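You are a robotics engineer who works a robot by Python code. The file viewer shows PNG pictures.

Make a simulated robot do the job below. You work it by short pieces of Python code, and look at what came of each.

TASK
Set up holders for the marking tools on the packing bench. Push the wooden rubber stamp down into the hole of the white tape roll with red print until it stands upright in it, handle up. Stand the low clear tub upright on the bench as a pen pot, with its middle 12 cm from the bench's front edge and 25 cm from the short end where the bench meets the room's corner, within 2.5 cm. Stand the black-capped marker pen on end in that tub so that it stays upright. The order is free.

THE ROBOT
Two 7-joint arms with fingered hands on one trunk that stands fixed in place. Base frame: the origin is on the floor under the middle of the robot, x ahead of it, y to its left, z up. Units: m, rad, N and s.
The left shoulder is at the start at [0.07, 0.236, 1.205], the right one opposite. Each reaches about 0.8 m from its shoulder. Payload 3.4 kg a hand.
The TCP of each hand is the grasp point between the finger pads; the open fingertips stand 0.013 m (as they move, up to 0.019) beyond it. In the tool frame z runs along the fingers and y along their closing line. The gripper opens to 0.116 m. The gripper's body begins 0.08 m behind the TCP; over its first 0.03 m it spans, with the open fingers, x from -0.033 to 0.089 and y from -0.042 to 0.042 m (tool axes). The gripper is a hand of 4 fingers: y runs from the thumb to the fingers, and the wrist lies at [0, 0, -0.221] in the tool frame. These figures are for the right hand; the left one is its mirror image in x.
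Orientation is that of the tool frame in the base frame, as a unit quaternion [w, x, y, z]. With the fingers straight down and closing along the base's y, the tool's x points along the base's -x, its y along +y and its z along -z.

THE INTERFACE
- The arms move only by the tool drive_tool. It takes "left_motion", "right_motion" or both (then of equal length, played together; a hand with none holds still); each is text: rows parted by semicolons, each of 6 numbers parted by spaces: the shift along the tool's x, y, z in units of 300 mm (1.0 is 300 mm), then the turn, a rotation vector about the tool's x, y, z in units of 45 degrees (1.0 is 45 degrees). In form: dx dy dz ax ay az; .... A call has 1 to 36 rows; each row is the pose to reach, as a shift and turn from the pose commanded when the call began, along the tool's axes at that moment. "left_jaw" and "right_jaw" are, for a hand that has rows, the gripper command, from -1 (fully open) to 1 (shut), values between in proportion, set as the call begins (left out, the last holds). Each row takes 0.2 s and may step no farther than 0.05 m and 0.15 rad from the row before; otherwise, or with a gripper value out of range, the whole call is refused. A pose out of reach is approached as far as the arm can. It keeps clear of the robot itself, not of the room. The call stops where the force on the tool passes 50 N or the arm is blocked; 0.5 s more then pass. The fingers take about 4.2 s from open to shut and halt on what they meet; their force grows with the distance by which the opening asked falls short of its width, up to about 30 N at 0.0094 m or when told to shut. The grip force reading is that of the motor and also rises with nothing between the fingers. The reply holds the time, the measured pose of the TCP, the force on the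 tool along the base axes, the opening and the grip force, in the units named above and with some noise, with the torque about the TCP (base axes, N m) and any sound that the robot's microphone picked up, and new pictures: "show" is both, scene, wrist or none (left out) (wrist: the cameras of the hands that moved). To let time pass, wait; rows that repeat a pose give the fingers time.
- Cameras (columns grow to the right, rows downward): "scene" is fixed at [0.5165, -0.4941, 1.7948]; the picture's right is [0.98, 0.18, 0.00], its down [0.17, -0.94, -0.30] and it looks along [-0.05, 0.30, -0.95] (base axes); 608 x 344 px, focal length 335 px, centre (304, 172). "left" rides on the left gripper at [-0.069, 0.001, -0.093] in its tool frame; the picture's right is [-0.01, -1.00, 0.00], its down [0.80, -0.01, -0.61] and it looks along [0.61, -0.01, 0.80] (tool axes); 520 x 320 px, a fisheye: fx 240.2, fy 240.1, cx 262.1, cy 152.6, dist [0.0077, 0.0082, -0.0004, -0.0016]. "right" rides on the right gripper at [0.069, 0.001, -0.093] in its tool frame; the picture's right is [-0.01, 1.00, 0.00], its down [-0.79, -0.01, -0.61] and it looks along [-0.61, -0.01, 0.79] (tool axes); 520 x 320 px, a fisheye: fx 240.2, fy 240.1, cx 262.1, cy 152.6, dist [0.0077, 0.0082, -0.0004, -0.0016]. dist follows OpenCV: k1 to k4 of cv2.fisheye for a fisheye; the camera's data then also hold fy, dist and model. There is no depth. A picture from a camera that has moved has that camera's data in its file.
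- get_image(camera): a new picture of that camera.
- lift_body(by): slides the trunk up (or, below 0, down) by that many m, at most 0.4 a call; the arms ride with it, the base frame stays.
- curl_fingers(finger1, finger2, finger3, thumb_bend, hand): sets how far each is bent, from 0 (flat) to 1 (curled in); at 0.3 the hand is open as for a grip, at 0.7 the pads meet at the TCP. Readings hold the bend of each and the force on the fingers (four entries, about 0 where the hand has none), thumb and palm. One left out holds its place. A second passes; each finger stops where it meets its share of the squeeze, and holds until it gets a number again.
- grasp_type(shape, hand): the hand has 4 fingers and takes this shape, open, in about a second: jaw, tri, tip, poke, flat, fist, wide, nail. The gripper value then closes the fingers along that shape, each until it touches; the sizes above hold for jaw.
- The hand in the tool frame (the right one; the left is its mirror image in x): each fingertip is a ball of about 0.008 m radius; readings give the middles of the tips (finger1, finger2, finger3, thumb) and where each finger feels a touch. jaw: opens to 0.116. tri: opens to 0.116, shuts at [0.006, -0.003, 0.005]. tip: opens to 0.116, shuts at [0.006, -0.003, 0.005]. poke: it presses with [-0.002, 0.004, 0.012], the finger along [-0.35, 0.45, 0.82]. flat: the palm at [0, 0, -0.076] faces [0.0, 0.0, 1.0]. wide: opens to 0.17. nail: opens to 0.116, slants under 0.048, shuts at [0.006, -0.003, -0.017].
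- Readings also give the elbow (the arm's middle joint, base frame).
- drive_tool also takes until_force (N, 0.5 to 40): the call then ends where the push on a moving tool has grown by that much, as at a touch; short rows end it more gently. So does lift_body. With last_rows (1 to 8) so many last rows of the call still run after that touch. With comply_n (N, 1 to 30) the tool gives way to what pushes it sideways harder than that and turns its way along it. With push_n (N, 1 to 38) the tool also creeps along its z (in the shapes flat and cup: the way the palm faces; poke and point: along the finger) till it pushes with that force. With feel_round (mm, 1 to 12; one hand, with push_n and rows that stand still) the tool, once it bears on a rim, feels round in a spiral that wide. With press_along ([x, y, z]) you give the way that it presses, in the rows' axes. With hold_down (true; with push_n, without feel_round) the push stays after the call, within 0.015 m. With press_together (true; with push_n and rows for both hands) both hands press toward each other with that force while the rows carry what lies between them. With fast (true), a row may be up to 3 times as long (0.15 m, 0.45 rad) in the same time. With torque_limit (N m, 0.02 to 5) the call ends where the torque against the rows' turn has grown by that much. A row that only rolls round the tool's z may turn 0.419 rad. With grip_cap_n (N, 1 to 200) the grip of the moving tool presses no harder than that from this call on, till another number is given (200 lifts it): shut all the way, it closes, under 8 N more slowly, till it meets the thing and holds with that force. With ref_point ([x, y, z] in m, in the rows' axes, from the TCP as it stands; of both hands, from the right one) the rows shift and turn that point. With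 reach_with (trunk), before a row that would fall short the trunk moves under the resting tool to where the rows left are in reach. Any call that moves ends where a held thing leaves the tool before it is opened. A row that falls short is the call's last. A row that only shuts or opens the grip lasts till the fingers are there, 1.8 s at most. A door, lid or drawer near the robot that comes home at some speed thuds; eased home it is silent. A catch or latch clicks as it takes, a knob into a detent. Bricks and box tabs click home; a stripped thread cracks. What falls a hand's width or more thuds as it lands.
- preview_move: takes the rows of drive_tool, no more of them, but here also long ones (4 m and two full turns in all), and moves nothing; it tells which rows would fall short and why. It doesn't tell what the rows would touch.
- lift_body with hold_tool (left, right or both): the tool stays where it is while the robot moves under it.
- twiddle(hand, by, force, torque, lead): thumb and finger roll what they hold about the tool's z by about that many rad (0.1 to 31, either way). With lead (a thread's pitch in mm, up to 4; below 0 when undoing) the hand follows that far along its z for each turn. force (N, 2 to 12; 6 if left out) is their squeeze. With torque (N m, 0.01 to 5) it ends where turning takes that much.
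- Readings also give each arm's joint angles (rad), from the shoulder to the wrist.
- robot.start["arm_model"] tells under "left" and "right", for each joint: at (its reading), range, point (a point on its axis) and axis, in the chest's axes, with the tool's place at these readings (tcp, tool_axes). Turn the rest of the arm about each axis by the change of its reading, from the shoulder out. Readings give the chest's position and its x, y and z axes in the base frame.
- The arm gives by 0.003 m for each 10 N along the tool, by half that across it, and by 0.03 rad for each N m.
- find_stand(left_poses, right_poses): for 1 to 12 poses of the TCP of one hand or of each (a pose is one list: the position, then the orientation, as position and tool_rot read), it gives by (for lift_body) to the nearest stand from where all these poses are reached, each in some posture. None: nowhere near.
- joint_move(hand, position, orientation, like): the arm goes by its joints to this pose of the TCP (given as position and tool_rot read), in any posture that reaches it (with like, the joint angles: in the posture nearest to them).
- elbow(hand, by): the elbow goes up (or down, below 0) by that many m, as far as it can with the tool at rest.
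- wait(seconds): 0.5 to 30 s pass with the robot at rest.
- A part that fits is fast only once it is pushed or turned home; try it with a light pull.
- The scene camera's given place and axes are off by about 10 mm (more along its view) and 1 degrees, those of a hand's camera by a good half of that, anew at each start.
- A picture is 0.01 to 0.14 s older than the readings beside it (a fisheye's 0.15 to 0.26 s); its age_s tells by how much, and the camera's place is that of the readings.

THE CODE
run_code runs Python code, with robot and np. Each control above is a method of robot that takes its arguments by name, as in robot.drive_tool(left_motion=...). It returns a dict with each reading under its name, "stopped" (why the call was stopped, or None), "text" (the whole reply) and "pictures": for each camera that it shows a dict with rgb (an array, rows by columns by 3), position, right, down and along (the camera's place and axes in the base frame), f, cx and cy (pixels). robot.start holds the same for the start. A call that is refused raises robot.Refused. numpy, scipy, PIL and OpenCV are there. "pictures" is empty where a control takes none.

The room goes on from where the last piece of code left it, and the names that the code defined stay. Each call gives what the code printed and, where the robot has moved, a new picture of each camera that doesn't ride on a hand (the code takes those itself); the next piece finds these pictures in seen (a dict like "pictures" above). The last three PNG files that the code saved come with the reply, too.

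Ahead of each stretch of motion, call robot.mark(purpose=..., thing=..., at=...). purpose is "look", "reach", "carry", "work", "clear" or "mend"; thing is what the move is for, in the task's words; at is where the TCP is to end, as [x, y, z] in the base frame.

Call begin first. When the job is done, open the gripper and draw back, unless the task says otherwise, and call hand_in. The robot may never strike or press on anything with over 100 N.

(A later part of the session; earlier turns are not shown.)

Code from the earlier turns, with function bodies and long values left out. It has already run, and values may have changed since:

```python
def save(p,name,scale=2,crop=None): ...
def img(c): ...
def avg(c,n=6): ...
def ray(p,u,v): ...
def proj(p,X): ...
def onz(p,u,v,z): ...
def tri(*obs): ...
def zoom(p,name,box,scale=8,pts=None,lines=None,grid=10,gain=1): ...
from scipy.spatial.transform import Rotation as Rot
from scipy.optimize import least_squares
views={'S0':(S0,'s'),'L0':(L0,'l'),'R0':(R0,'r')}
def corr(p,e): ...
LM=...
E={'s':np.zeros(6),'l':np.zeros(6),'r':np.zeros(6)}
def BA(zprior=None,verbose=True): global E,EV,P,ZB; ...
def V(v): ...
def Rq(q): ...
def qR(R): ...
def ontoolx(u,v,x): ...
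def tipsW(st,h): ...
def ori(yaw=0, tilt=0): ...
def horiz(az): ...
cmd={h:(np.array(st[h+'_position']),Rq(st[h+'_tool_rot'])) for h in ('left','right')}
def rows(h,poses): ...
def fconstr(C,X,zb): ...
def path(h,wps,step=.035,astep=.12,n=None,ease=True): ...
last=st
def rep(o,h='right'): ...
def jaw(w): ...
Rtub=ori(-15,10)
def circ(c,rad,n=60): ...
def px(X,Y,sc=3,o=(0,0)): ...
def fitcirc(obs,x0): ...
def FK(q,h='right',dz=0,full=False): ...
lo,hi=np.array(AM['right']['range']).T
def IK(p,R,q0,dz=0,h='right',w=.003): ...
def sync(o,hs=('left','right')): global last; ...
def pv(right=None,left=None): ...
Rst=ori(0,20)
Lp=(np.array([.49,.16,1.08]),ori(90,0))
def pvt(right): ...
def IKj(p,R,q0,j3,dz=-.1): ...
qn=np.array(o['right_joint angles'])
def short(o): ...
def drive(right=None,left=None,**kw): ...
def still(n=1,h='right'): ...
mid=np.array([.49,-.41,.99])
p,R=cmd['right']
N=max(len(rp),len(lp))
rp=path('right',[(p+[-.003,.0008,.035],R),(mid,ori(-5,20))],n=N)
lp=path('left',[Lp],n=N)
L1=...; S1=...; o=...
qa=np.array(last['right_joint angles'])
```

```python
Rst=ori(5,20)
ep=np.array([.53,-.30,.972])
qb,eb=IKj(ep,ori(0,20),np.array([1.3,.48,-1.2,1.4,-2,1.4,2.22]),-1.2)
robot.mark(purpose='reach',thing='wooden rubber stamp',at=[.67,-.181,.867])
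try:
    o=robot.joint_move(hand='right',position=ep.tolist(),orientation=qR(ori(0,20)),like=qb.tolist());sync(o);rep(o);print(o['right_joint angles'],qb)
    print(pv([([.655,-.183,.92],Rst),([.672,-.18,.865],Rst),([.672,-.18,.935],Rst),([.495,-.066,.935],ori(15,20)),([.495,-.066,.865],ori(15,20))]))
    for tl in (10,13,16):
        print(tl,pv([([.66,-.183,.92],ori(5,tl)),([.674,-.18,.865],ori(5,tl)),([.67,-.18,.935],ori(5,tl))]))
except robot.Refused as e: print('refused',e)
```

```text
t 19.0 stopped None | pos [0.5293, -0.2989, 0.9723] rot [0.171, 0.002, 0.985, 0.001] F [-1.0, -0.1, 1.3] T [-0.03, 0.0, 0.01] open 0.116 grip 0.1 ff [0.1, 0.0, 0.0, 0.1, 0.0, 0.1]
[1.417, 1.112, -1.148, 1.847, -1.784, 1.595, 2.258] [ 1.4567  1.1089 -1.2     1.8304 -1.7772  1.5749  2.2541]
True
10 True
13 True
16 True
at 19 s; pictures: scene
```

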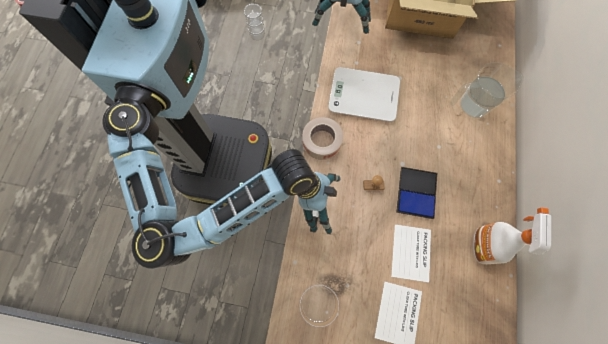

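```python
Rst=ori(5,14)
knob=np.array([.6686,-.1815,.8622])
gs=knob-Rst@np.array([.006,-.003,.005])
robot.mark(purpose='reach',thing='wooden rubber stamp',at=gs.tolist())
o=robot.grasp_type(shape='tri',hand='right');sync(o);print(o['right_fingertips'])
ps=path('right',[(gs-.04*Rst[:,2],Rst)],step=.03)
if pv(ps):
    o=drive(ps,right_jaw=jaw(.052));print(o['right_fingertips'],o['right_joint angles'])
    R6=avg('right');L2=avg('left');views['R6']=(R6,'r')
    zoom(V('R6'),'r.png',(0,0,520,320),3,pts=np.r_[np.array(list(P.values())),tipsW(o,'right')],grid=20)
    zoom(corr(L2,E['l']),'l.png',(220,150,400,300),7,pts=np.r_[[knob],tipsW(o,'right')])
    print('knob in tool',cmd['right'][1].T@(knob-cmd['right'][0]))
```

```text
[[0.0185, 0.0661, 0.0046], [-0.0194, 0.0661, 0.0048], [-0.0191, -0.066, 0.0048], [0.0193, -0.0656, 0.0047]]
t 22.8 stopped None | pos [0.6638, -0.1783, 0.9074] rot [0.126, -0.043, 0.991, 0.001] F [-0.4, 0.1, -0.9] T [0.03, 0.0, 0.04] open 0.0517 grip 0.1 ff [0.0, 0.0, 0.0, 0.1, 0.0, 0.1]
[[0.0191, 0.0335, 0.0044], [-0.0196, 0.0345, 0.0053], [-0.0195, -0.0342, 0.0054], [0.0188, -0.0348, 0.005]] [1.461, 0.387, -1.274, 0.962, -1.92, 1.494, 2.023]
knob in tool [ 0.0069 -0.0032  0.0449]
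at 23 s; pictures: scene, r.png, l.png
```

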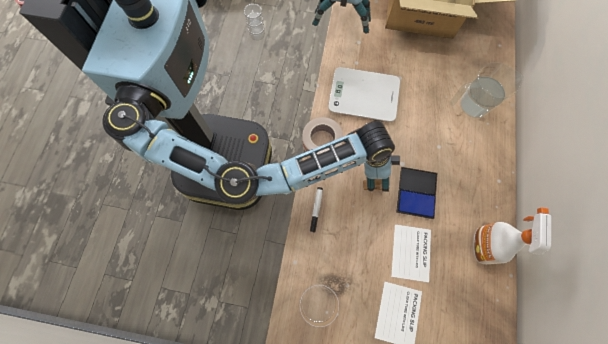

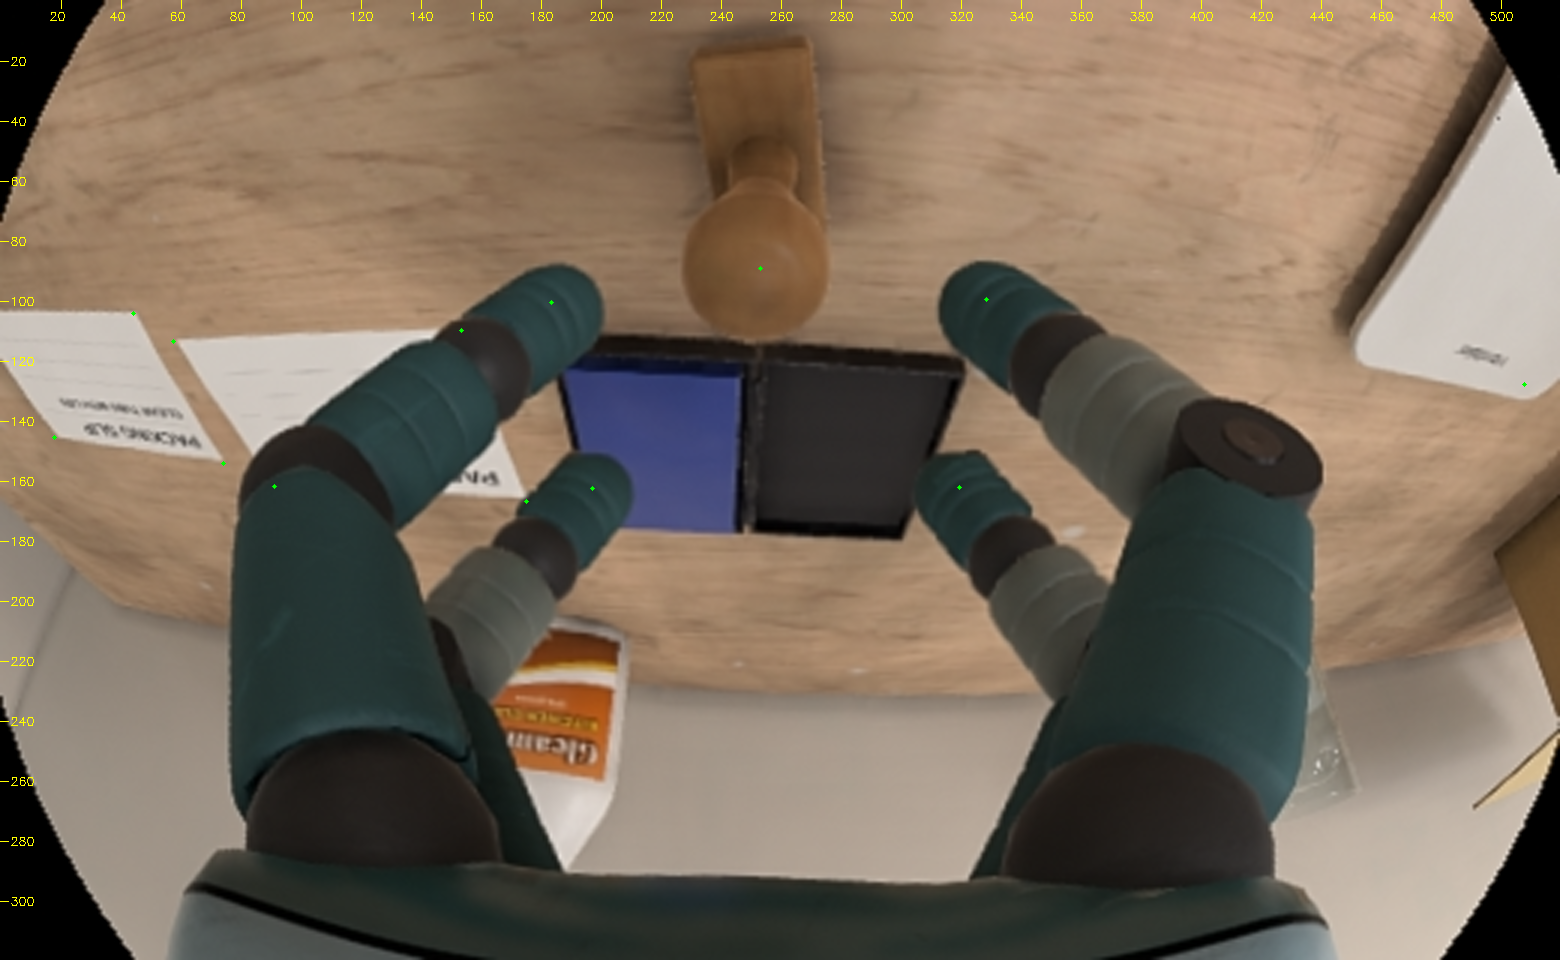

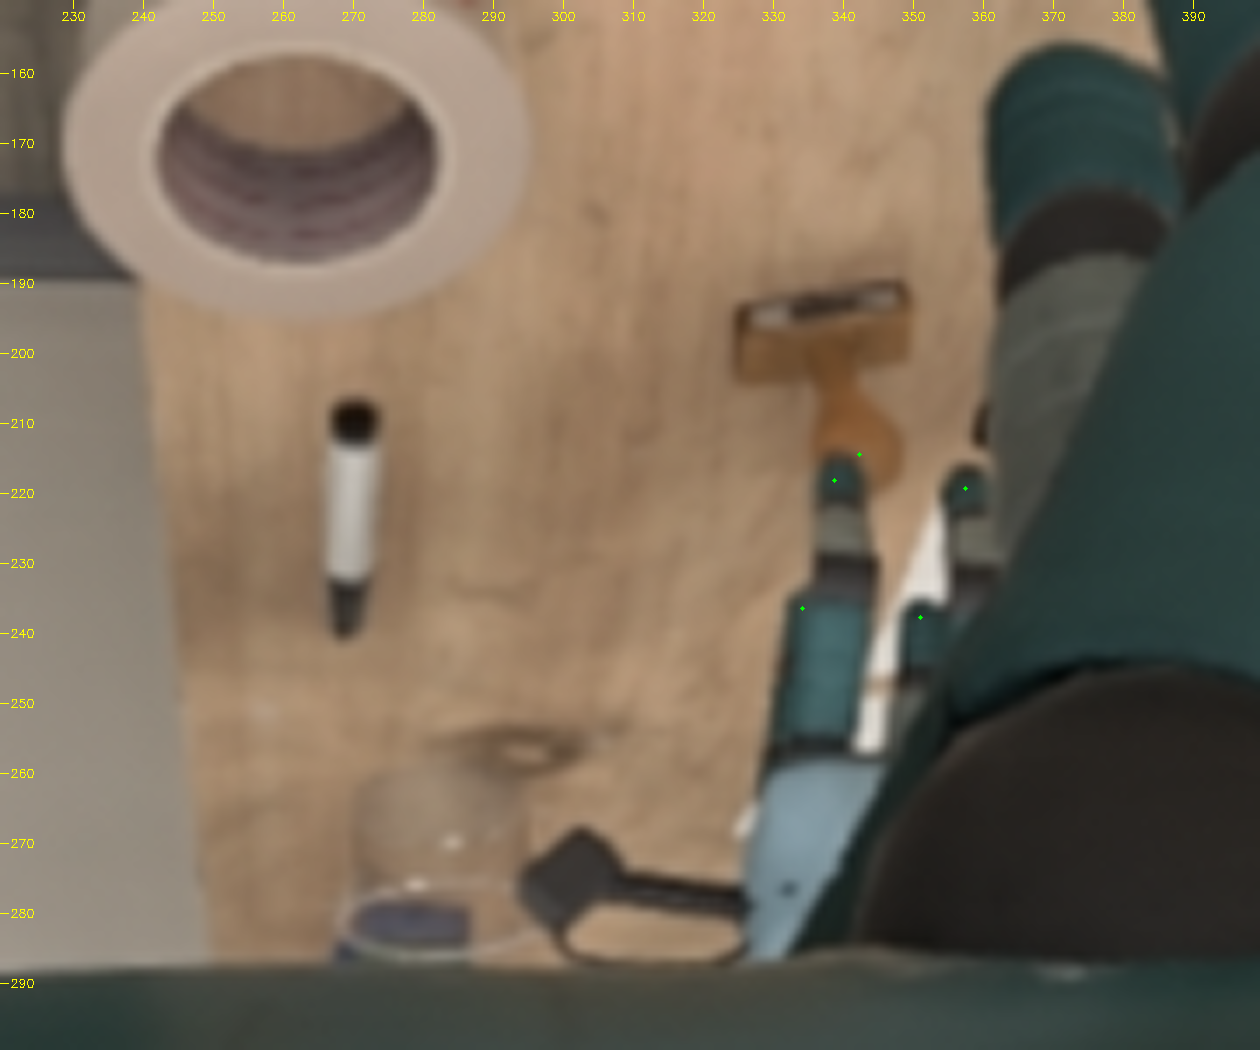

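```python
for n,XY in {'knob':(755.5,267),'b1':(134,312),'b2':(223,461),'a4':(177,340),'a2':(524,498)}.items(): LM[n][1]['R6']=px(*XY)
BA(verbose=False);knob=P['knob'].copy();print(knob,P['hole'])
gs=knob-Rst@np.array([0,0,.004])
robot.mark(purpose='reach',thing='wooden rubber stamp',at=gs.tolist())
ps=path('right',[(gs-.018*Rst[:,2],Rst),(gs,Rst)],step=.014)
if pv(ps):
    o=drive(ps,right_jaw=jaw(.036));print(o['right_fingertips'])
    R7=avg('right',4);L3=avg('left',4)
    zoom(corr(R7,E['r']),'r.png',(130,0,390,220),5,pts=np.r_[[knob],tipsW(o,'right')],grid=20)
    zoom(corr(L3,E['l']),'l.png',(300,170,380,250),10,pts=np.r_[[knob],tipsW(o,'right')])
    print('knob in tool',cmd['right'][1].T@(knob-cmd['right'][0]))
```

```text
cost 21.75449848757826 zb 0.8018721296301509 0.0019574647626840374
{'s': array([-0.0008, -0.0106,  0.0061, -0.0039, -0.0047, -0.0034]), 'l': array([-0.0012,  0.0025, -0.0063,  0.0016,  0.    ,  0.0018]), 'r': array([ 0.0028,  0.0064, -0.0015, -0.0029,  0.0012, -0.0056])}
[ 0.6687 -0.1823  0.8619] [ 0.4902 -0.066   0.8487]
t 24.0 stopped None | pos [0.6679, -0.1842, 0.8648] rot [0.118, -0.044, 0.992, 0.006] F [0.5, -0.9, -0.7] T [-0.03, 0.02, 0.01] open 0.0352 grip 0.2 ff [0.0, 0.0, 0.1, 0.1, 0.0, 0.0]
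[[0.0184, 0.0264, 0.0047], [-0.019, 0.0259, 0.0051], [-0.0182, -0.0265, 0.0048], [0.018, -0.0259, 0.0051]]
knob in tool [-0.0002  0.0018  0.0031]
at 24 s; pictures: scene, r.png, l.png
```

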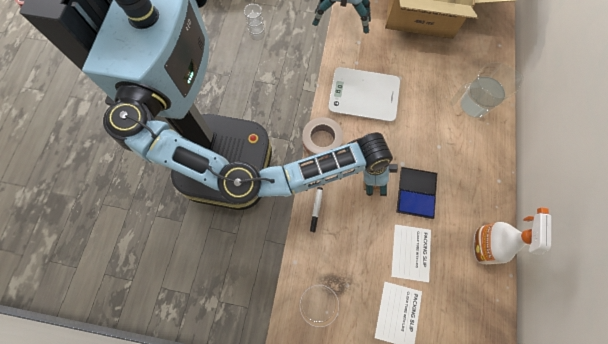

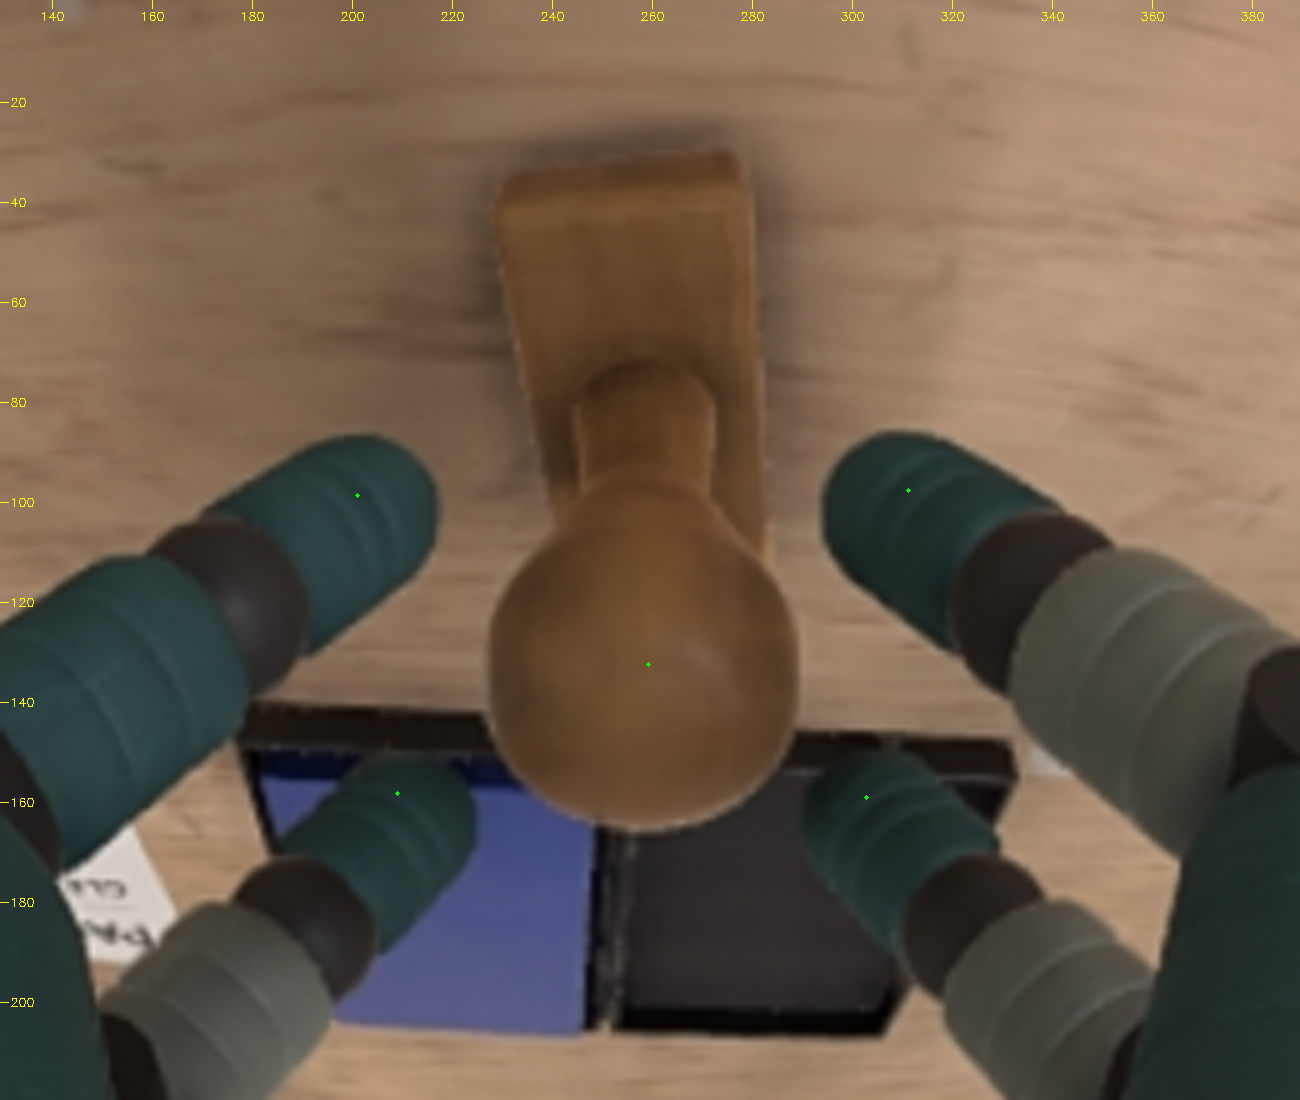

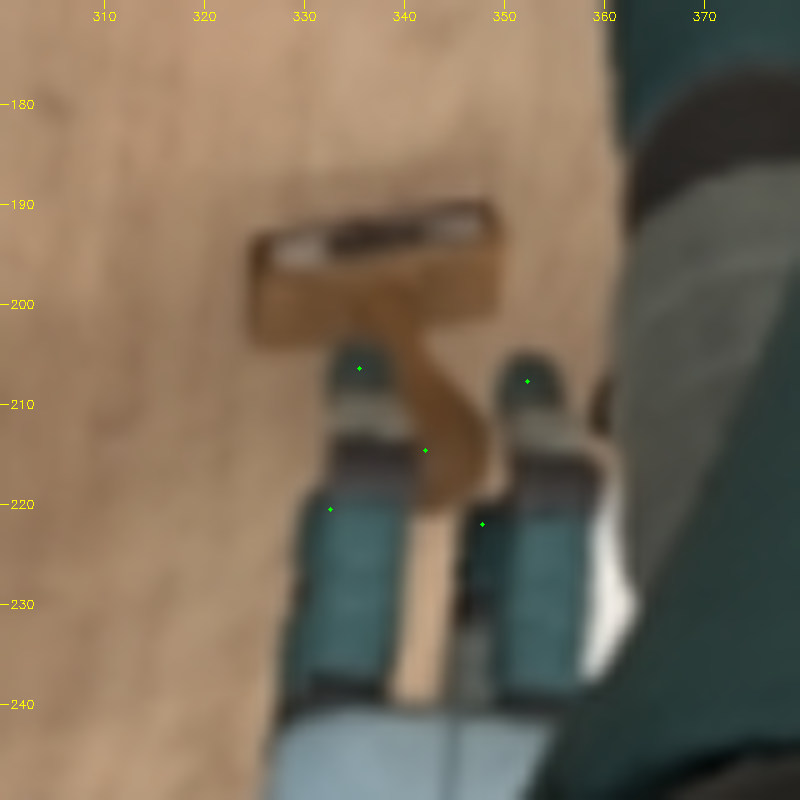

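```python
p,R=cmd['right']
o=drive([(p+R@np.array([0,.001,-.0005]),R)],right_jaw=1,grip_cap_n=8);print(o['right_fingertips'])
if o['right_grasp_force']<4:
    o=drive(still(),right_jaw=1);print(o['right_fingertips'])
R8=avg('right',4);L4=avg('left',4)
zoom(corr(R8,E['r']),'r.png',(130,0,390,220),5,pts=np.r_[[knob],tipsW(o,'right')],grid=20)
zoom(corr(L4,E['l']),'l.png',(300,170,380,250),10,pts=np.r_[[knob],tipsW(o,'right')])
print('knob in tool',cmd['right'][1].T@(knob-cmd['right'][0]))
```

```text
t 25.2 stopped None | pos [0.6676, -0.1832, 0.8643] rot [0.118, -0.044, 0.992, 0.006] F [0.0, 0.5, 0.3] T [0.0, -0.01, 0.0] open 0.0069 grip 0.0 ff [0.6, 0.9, 0.4, 0.0, 1.0, 0.0]
   right_touch [[0.0132, 0.0076, 0.0033], [-0.0121, 0.0083, 0.0046], [-0.0128, -0.0082, 0.0054], [0.013, -0.0079, 0.0041]]
[[0.0191, 0.0129, 0.005], [-0.0188, 0.0131, 0.0048], [-0.0188, -0.0131, 0.0051], [0.0199, -0.0103, 0.0042]]
t 26.1 stopped None | pos [0.6679, -0.1832, 0.8643] rot [0.118, -0.044, 0.992, 0.006] F [0.5, 1.0, -0.8] T [-0.01, -0.01, -0.03] open 0.0017 grip 8.3 ff [7.2, 8.2, 7.4, 0.0, 8.4, 0.0]
   right_touch [[0.0136, 0.0057, 0.0046], [-0.0141, 0.007, 0.0046], [-0.0143, -0.0067, 0.0037], [0.0141, -0.0039, 0.0037]]
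[[0.019, 0.0095, 0.0044], [-0.0186, 0.0096, 0.0041], [-0.0188, -0.0089, 0.0035], [0.0193, -0.0074, 0.0038]]
knob in tool [-0.0002  0.0009  0.0026]
at 26 s; pictures: scene, r.png, l.png
```

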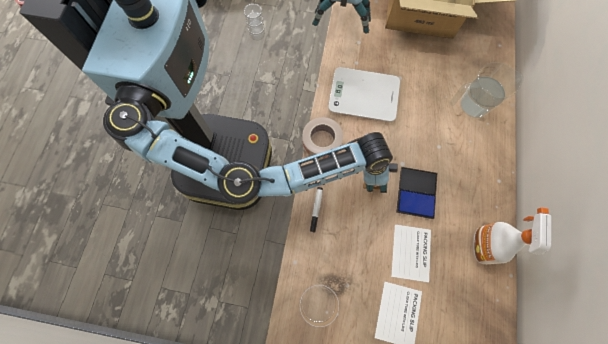

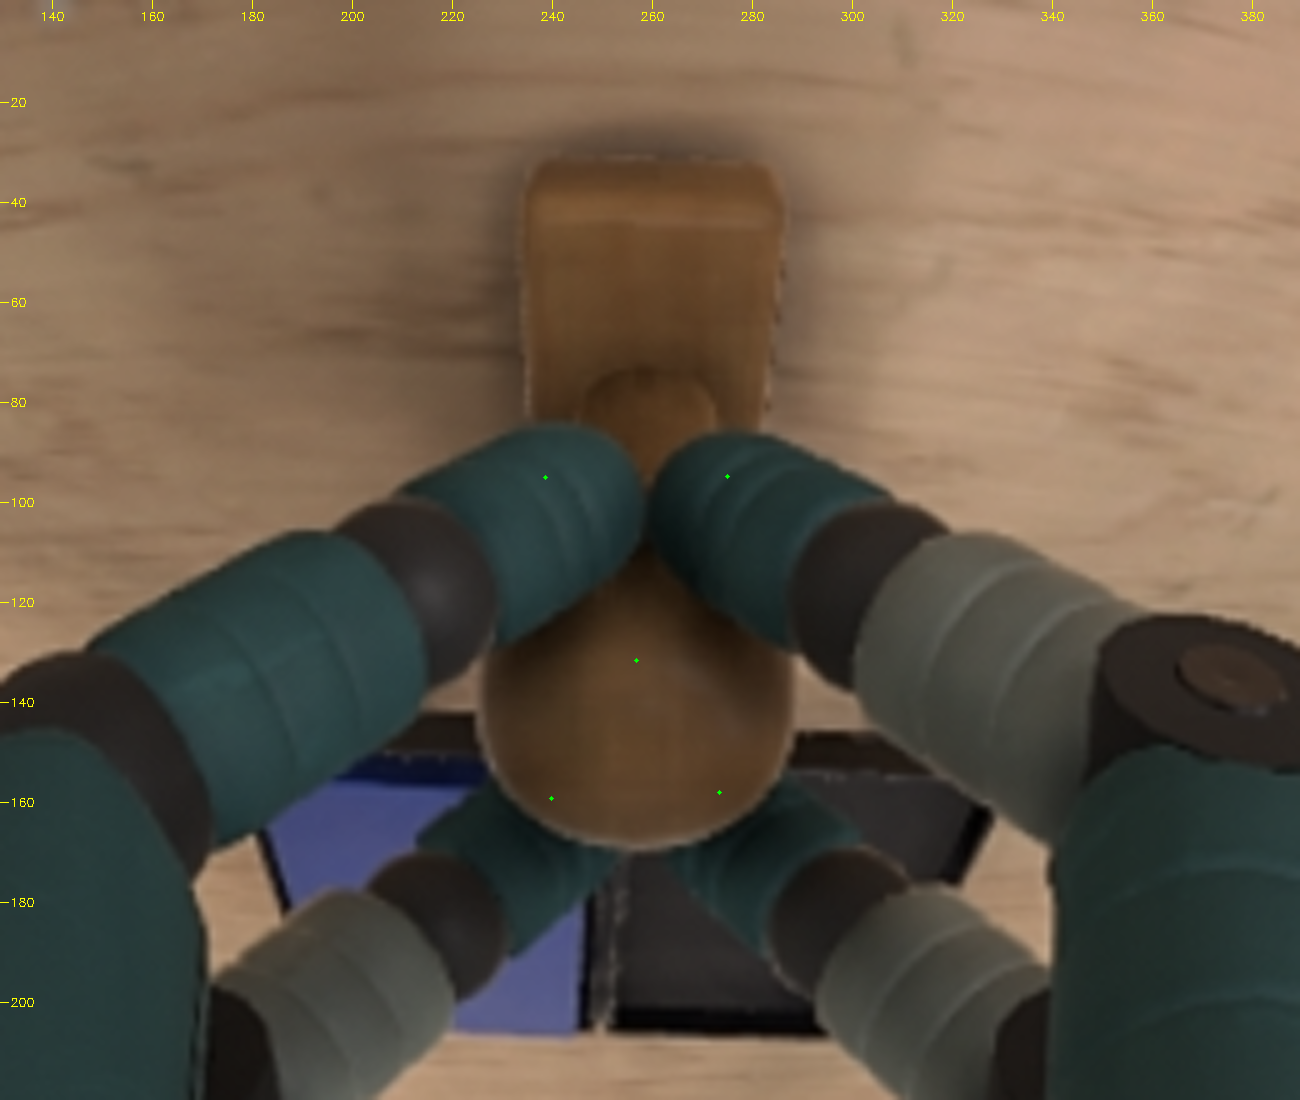

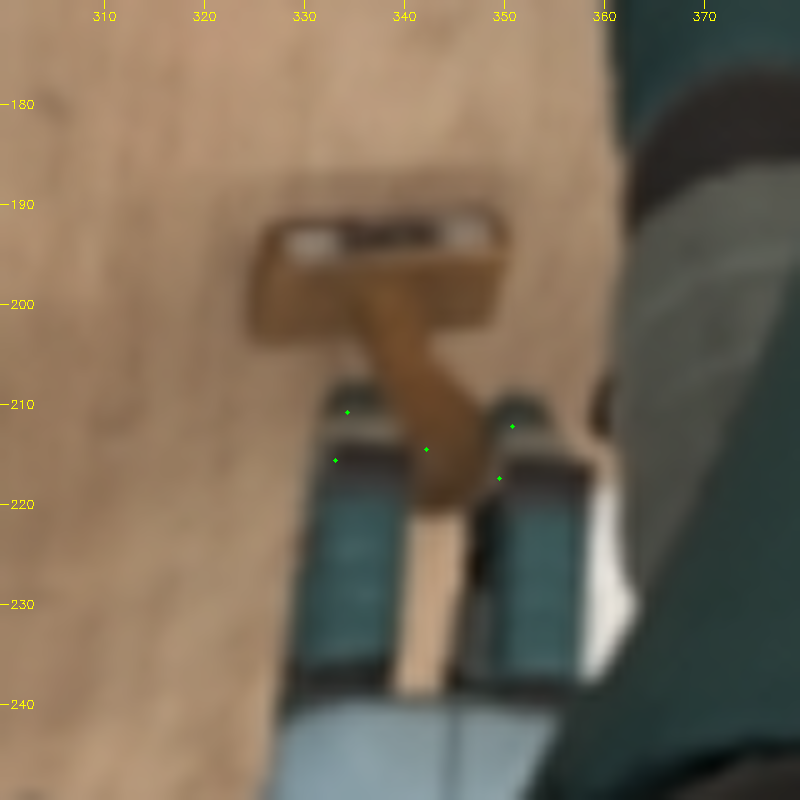

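```python
p,R=cmd['right'];pg,Rg=p.copy(),R.copy()
hole=np.array([.4899,-.0661,.850])
off=np.array([.6687,-.1821,0])-np.r_[p[:2],0]
ov=np.r_[hole[:2],p[2]+.060]-off
robot.mark(purpose='carry',thing='wooden rubber stamp',at=ov.tolist())
ps=path('right',[(p+[-.004,.002,.025],R),(p+.45*(ov-p)*[1,1,0]+[0,0,.07],R),(ov,R)],step=.03)
def stampbox(c,yaw,z0=0,z1=.018,L=.030,W=.0125):
    Rz=Rot.from_euler('z',yaw,degrees=True).as_matrix()
    return [np.array([c+Rz@np.array([a*L,b*W,z]) for a,b in [(1,1),(1,-1),(-1,-1),(-1,1),(1,1)]]) for z in (z0,z1)]
sb_tool=[(b-pg)@Rg for b in stampbox(np.array([.6687,-.1821,.803]),3)]
if pv(ps):
    o=drive(ps)
    p,R=cmd['right'];sb=[b@R.T+p for b in sb_tool];print('base centre',sb[0][:4].mean(0))
    R9=avg('right',4);L5=avg('left',4)
    zoom(corr(R9,E['r']),'r.png',(130,0,390,220),5,lines=sb+[circ(hole,.0375)],grid=20)
    zoom(corr(L5,E['l']),'l.png',(215,125,315,235),10,lines=sb+[circ(hole,.0375)])
```

```text
t 28.8 stopped None | pos [0.4887, -0.0683, 0.9265] rot [0.12, -0.043, 0.992, 0.005] F [0.4, 0.0, -0.4] T [-0.03, 0.02, 0.02] open 0.0013 grip 7.7 ff [7.3, 8.4, 7.3, 0.2, 8.4, 0.1]
   right_touch [[0.0138, 0.0061, 0.0034], [-0.0142, 0.0069, 0.005], [-0.0136, -0.007, 0.0031], [0.0146, -0.0039, 0.0042]]
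base centre [ 0.4898 -0.0673  0.8652]
at 29 s; pictures: scene, r.png, l.png
```

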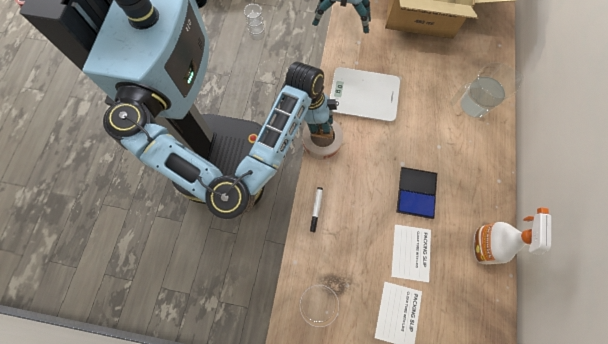

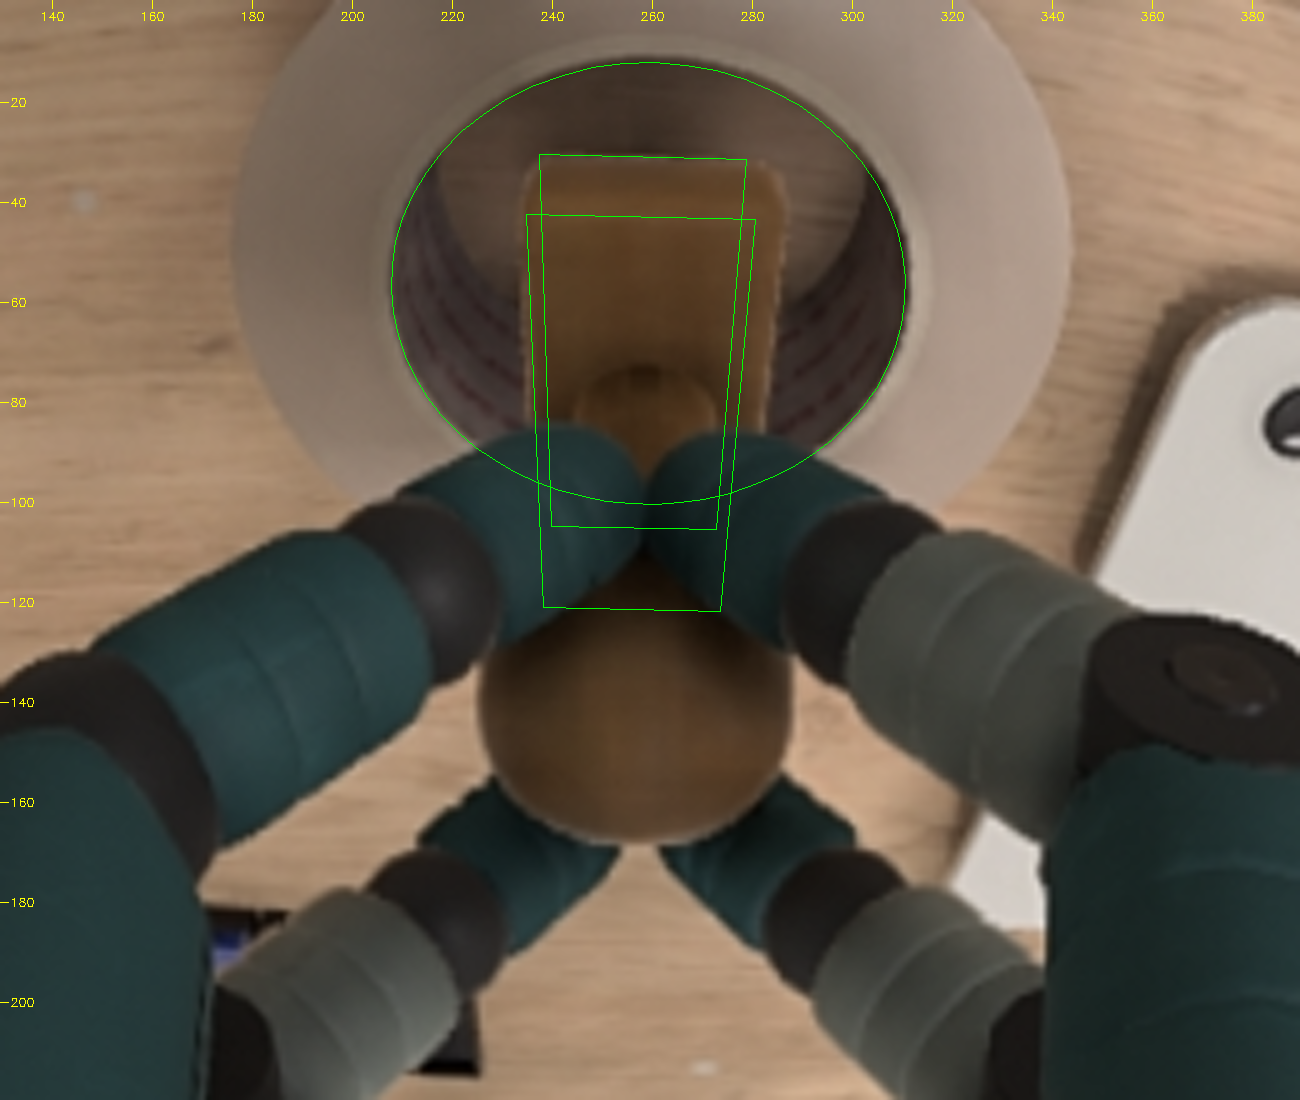

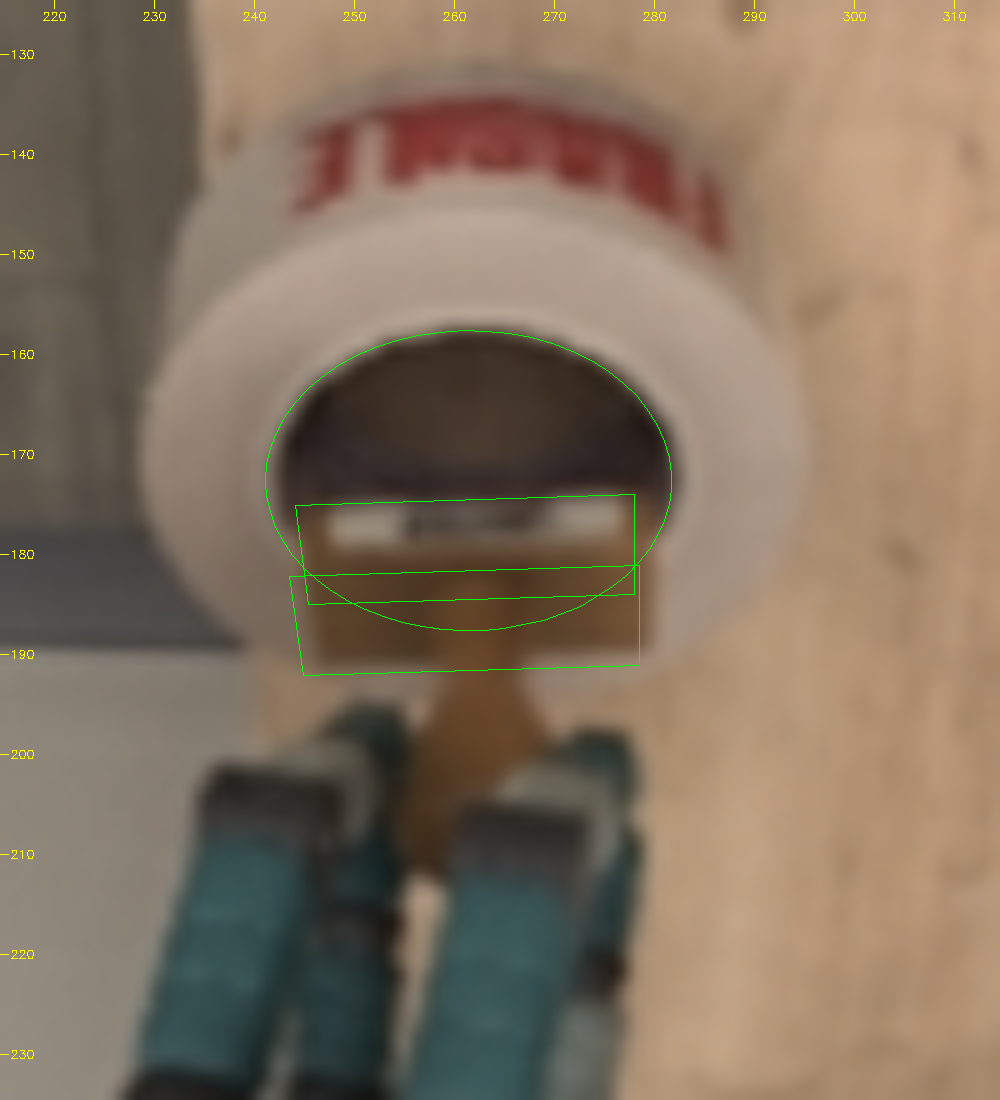

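```python
p,R=cmd['right']
tg=np.array([p[0]-.001,p[1],pg[2]-.005])
robot.mark(purpose='work',thing='wooden rubber stamp into the tape roll',at=[tg[0],tg[1],pg[2]-.002])
ps=path('right',[(tg,R)],step=.005,ease=False)
if pv(ps):
    o=drive(ps,until_force=4)
    p,R=cmd['right'];sb=[b@R.T+p for b in sb_tool];print('base centre',sb[0][:4].mean(0),tipsW(o,'right'))
    R9=avg('right',4);L5=avg('left',4)
    zoom(corr(R9,E['r']),'r.png',(130,0,390,220),5,lines=sb+[circ(hole,.0375)],grid=20)
    zoom(corr(L5,E['l']),'l.png',(215,125,315,235),10,lines=[circ(hole,.0375)])
```

```text
t 32.3 stopped stopped in row 14 (right hand): the force on the tool changed by as much as was asked; the commanded pose now lies on the row's line, as far along as the tool got | pos [0.486, -0.0666, 0.8653] rot [0.12, -0.043, 0.992, 0.006] F [0.2, 0.7, 0.2] T [-0.02, -0.04, -0.03] open 0.0012 grip 7.6 ff [8.0, 9.3, 8.7, 0.0, 9.3, 0.0]
   right_touch [[0.0141, 0.0052, 0.0045], [-0.014, 0.0071, 0.0051], [-0.0148, -0.0054, 0.0041], [0.0141, -0.0043, 0.0041]]
base centre [ 0.487  -0.0655  0.804 ] [[ 0.4678 -0.0586  0.8565]
 [ 0.5036 -0.0559  0.865 ]
 [ 0.5058 -0.0738  0.8664]
 [ 0.4694 -0.0739  0.8558]]
at 32 s; pictures: scene, r.png, l.png
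```

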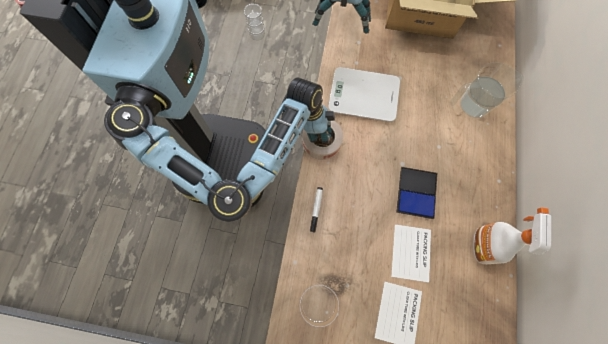

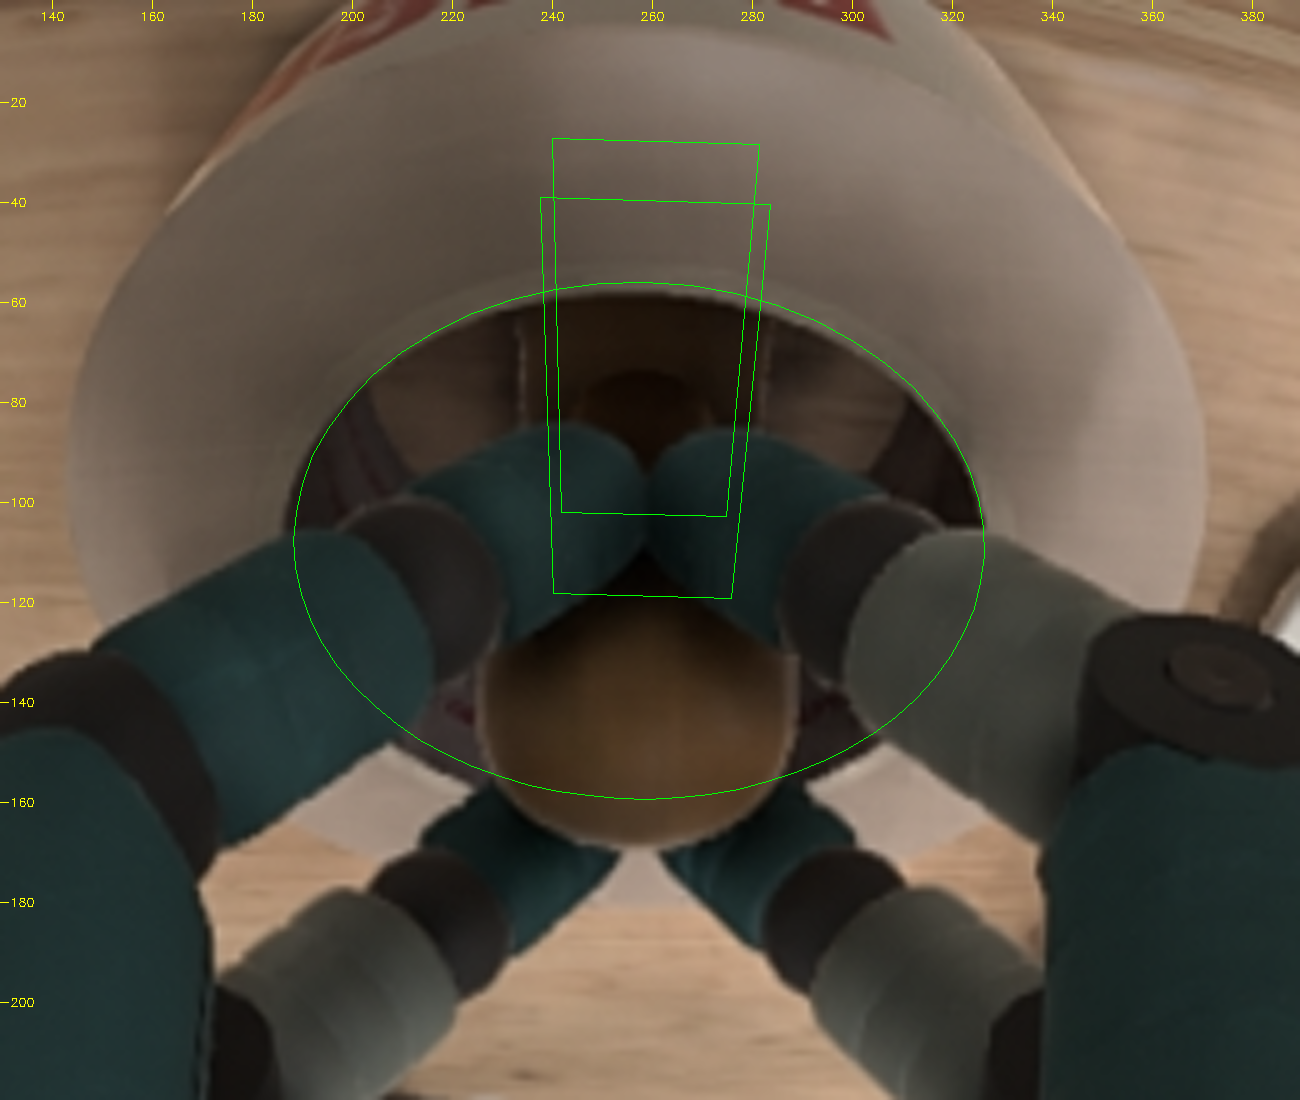

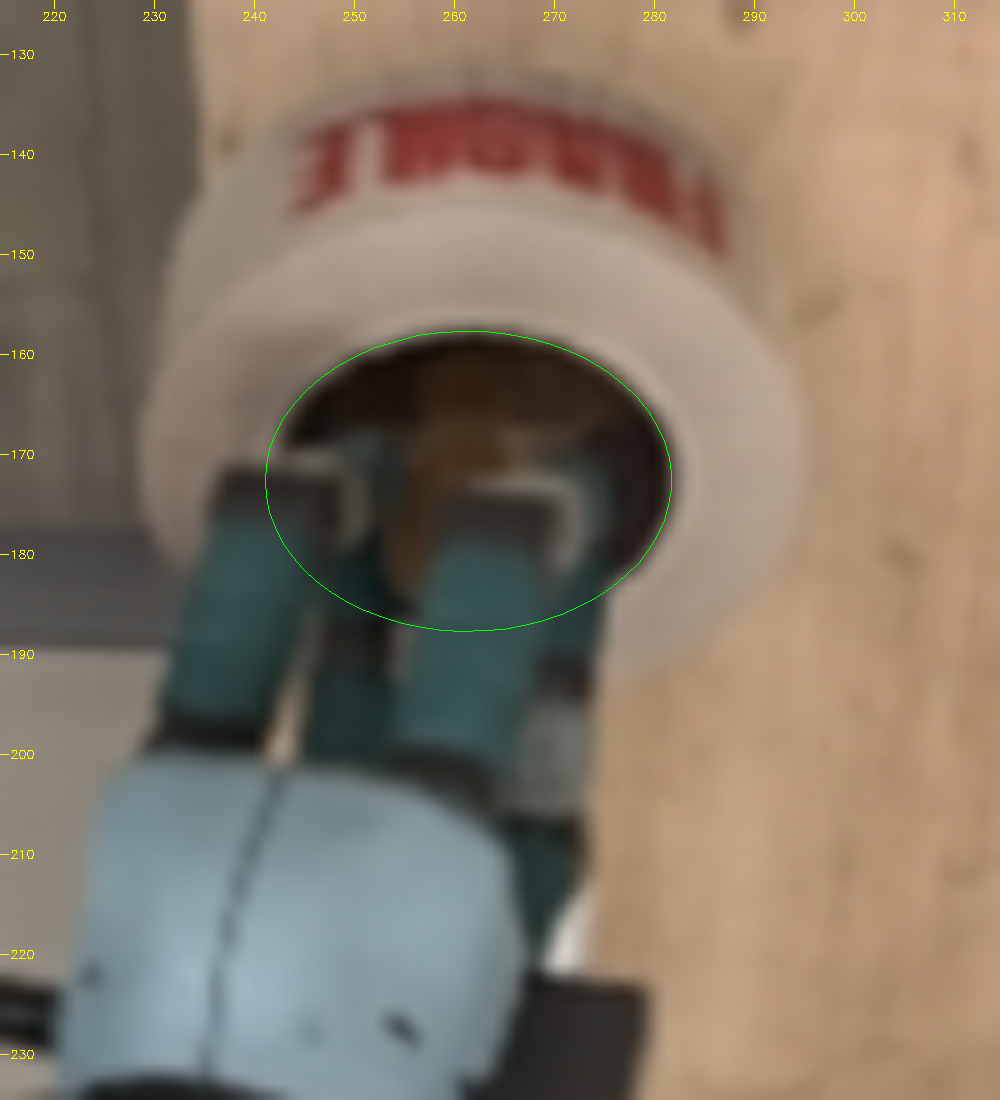

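```python
p,R=cmd['right']
robot.mark(purpose='clear',thing='wooden rubber stamp',at=(p-.04*R[:,2]).tolist())
o=drive(still(),right_jaw=jaw(.026))
p,R=cmd['right']
Rm=ori(90.5,0)
pm=np.array([.5105,-.323,.852])
ps=path('right',[(p-.035*R[:,2],R),([.495,-.20,.915],ori(55,5)),(pm,Rm)],step=.035,astep=.13)
if o['right_opening']>.02 and pv(ps):
    robot.mark(purpose='reach',thing='black-capped marker pen',at=[.5105,-.323,.816])
    o=drive(ps);print(o['right_joint angles'],o['right_fingertips'])
    R10=avg('right');L6=avg('left');S2=avg('scene');views['R10']=(R10,'r')
    zoom(V('R10'),'r.png',(0,0,520,320),3,pts=np.r_[np.array(list(P.values())),tipsW(o,'right')],grid=20)
    zoom(corr(L6,E['l']),'l.png',(215,125,335,275),7,pts=tipsW(o,'right'))
```

```text
t 33.6 stopped None | pos [0.4858, -0.0666, 0.8652] rot [0.119, -0.044, 0.992, 0.007] F [-0.5, -0.5, 0.8] T [-0.03, -0.02, -0.01] open 0.0269 grip 0.1 ff [0.0, 0.1, 0.0, 0.1, 0.1, 0.1]
t 38.0 stopped None | pos [0.5129, -0.3237, 0.8522] rot [-0.002, 0.711, -0.703, -0.001] F [0.5, -0.8, 0.2] T [0.01, 0.02, -0.03] open 0.0265 grip 0.1 ff [0.0, 0.0, 0.1, 0.1, 0.1, 0.1]
[1.292, 1.012, -1.288, 1.569, -1.716, 1.609, 0.52] [[0.0186, 0.0211, 0.0047], [-0.0187, 0.0215, 0.0037], [-0.0194, -0.0197, 0.0049], [0.0181, -0.0209, 0.0047]]
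at 38 s; pictures: scene, r.png, l.png
```

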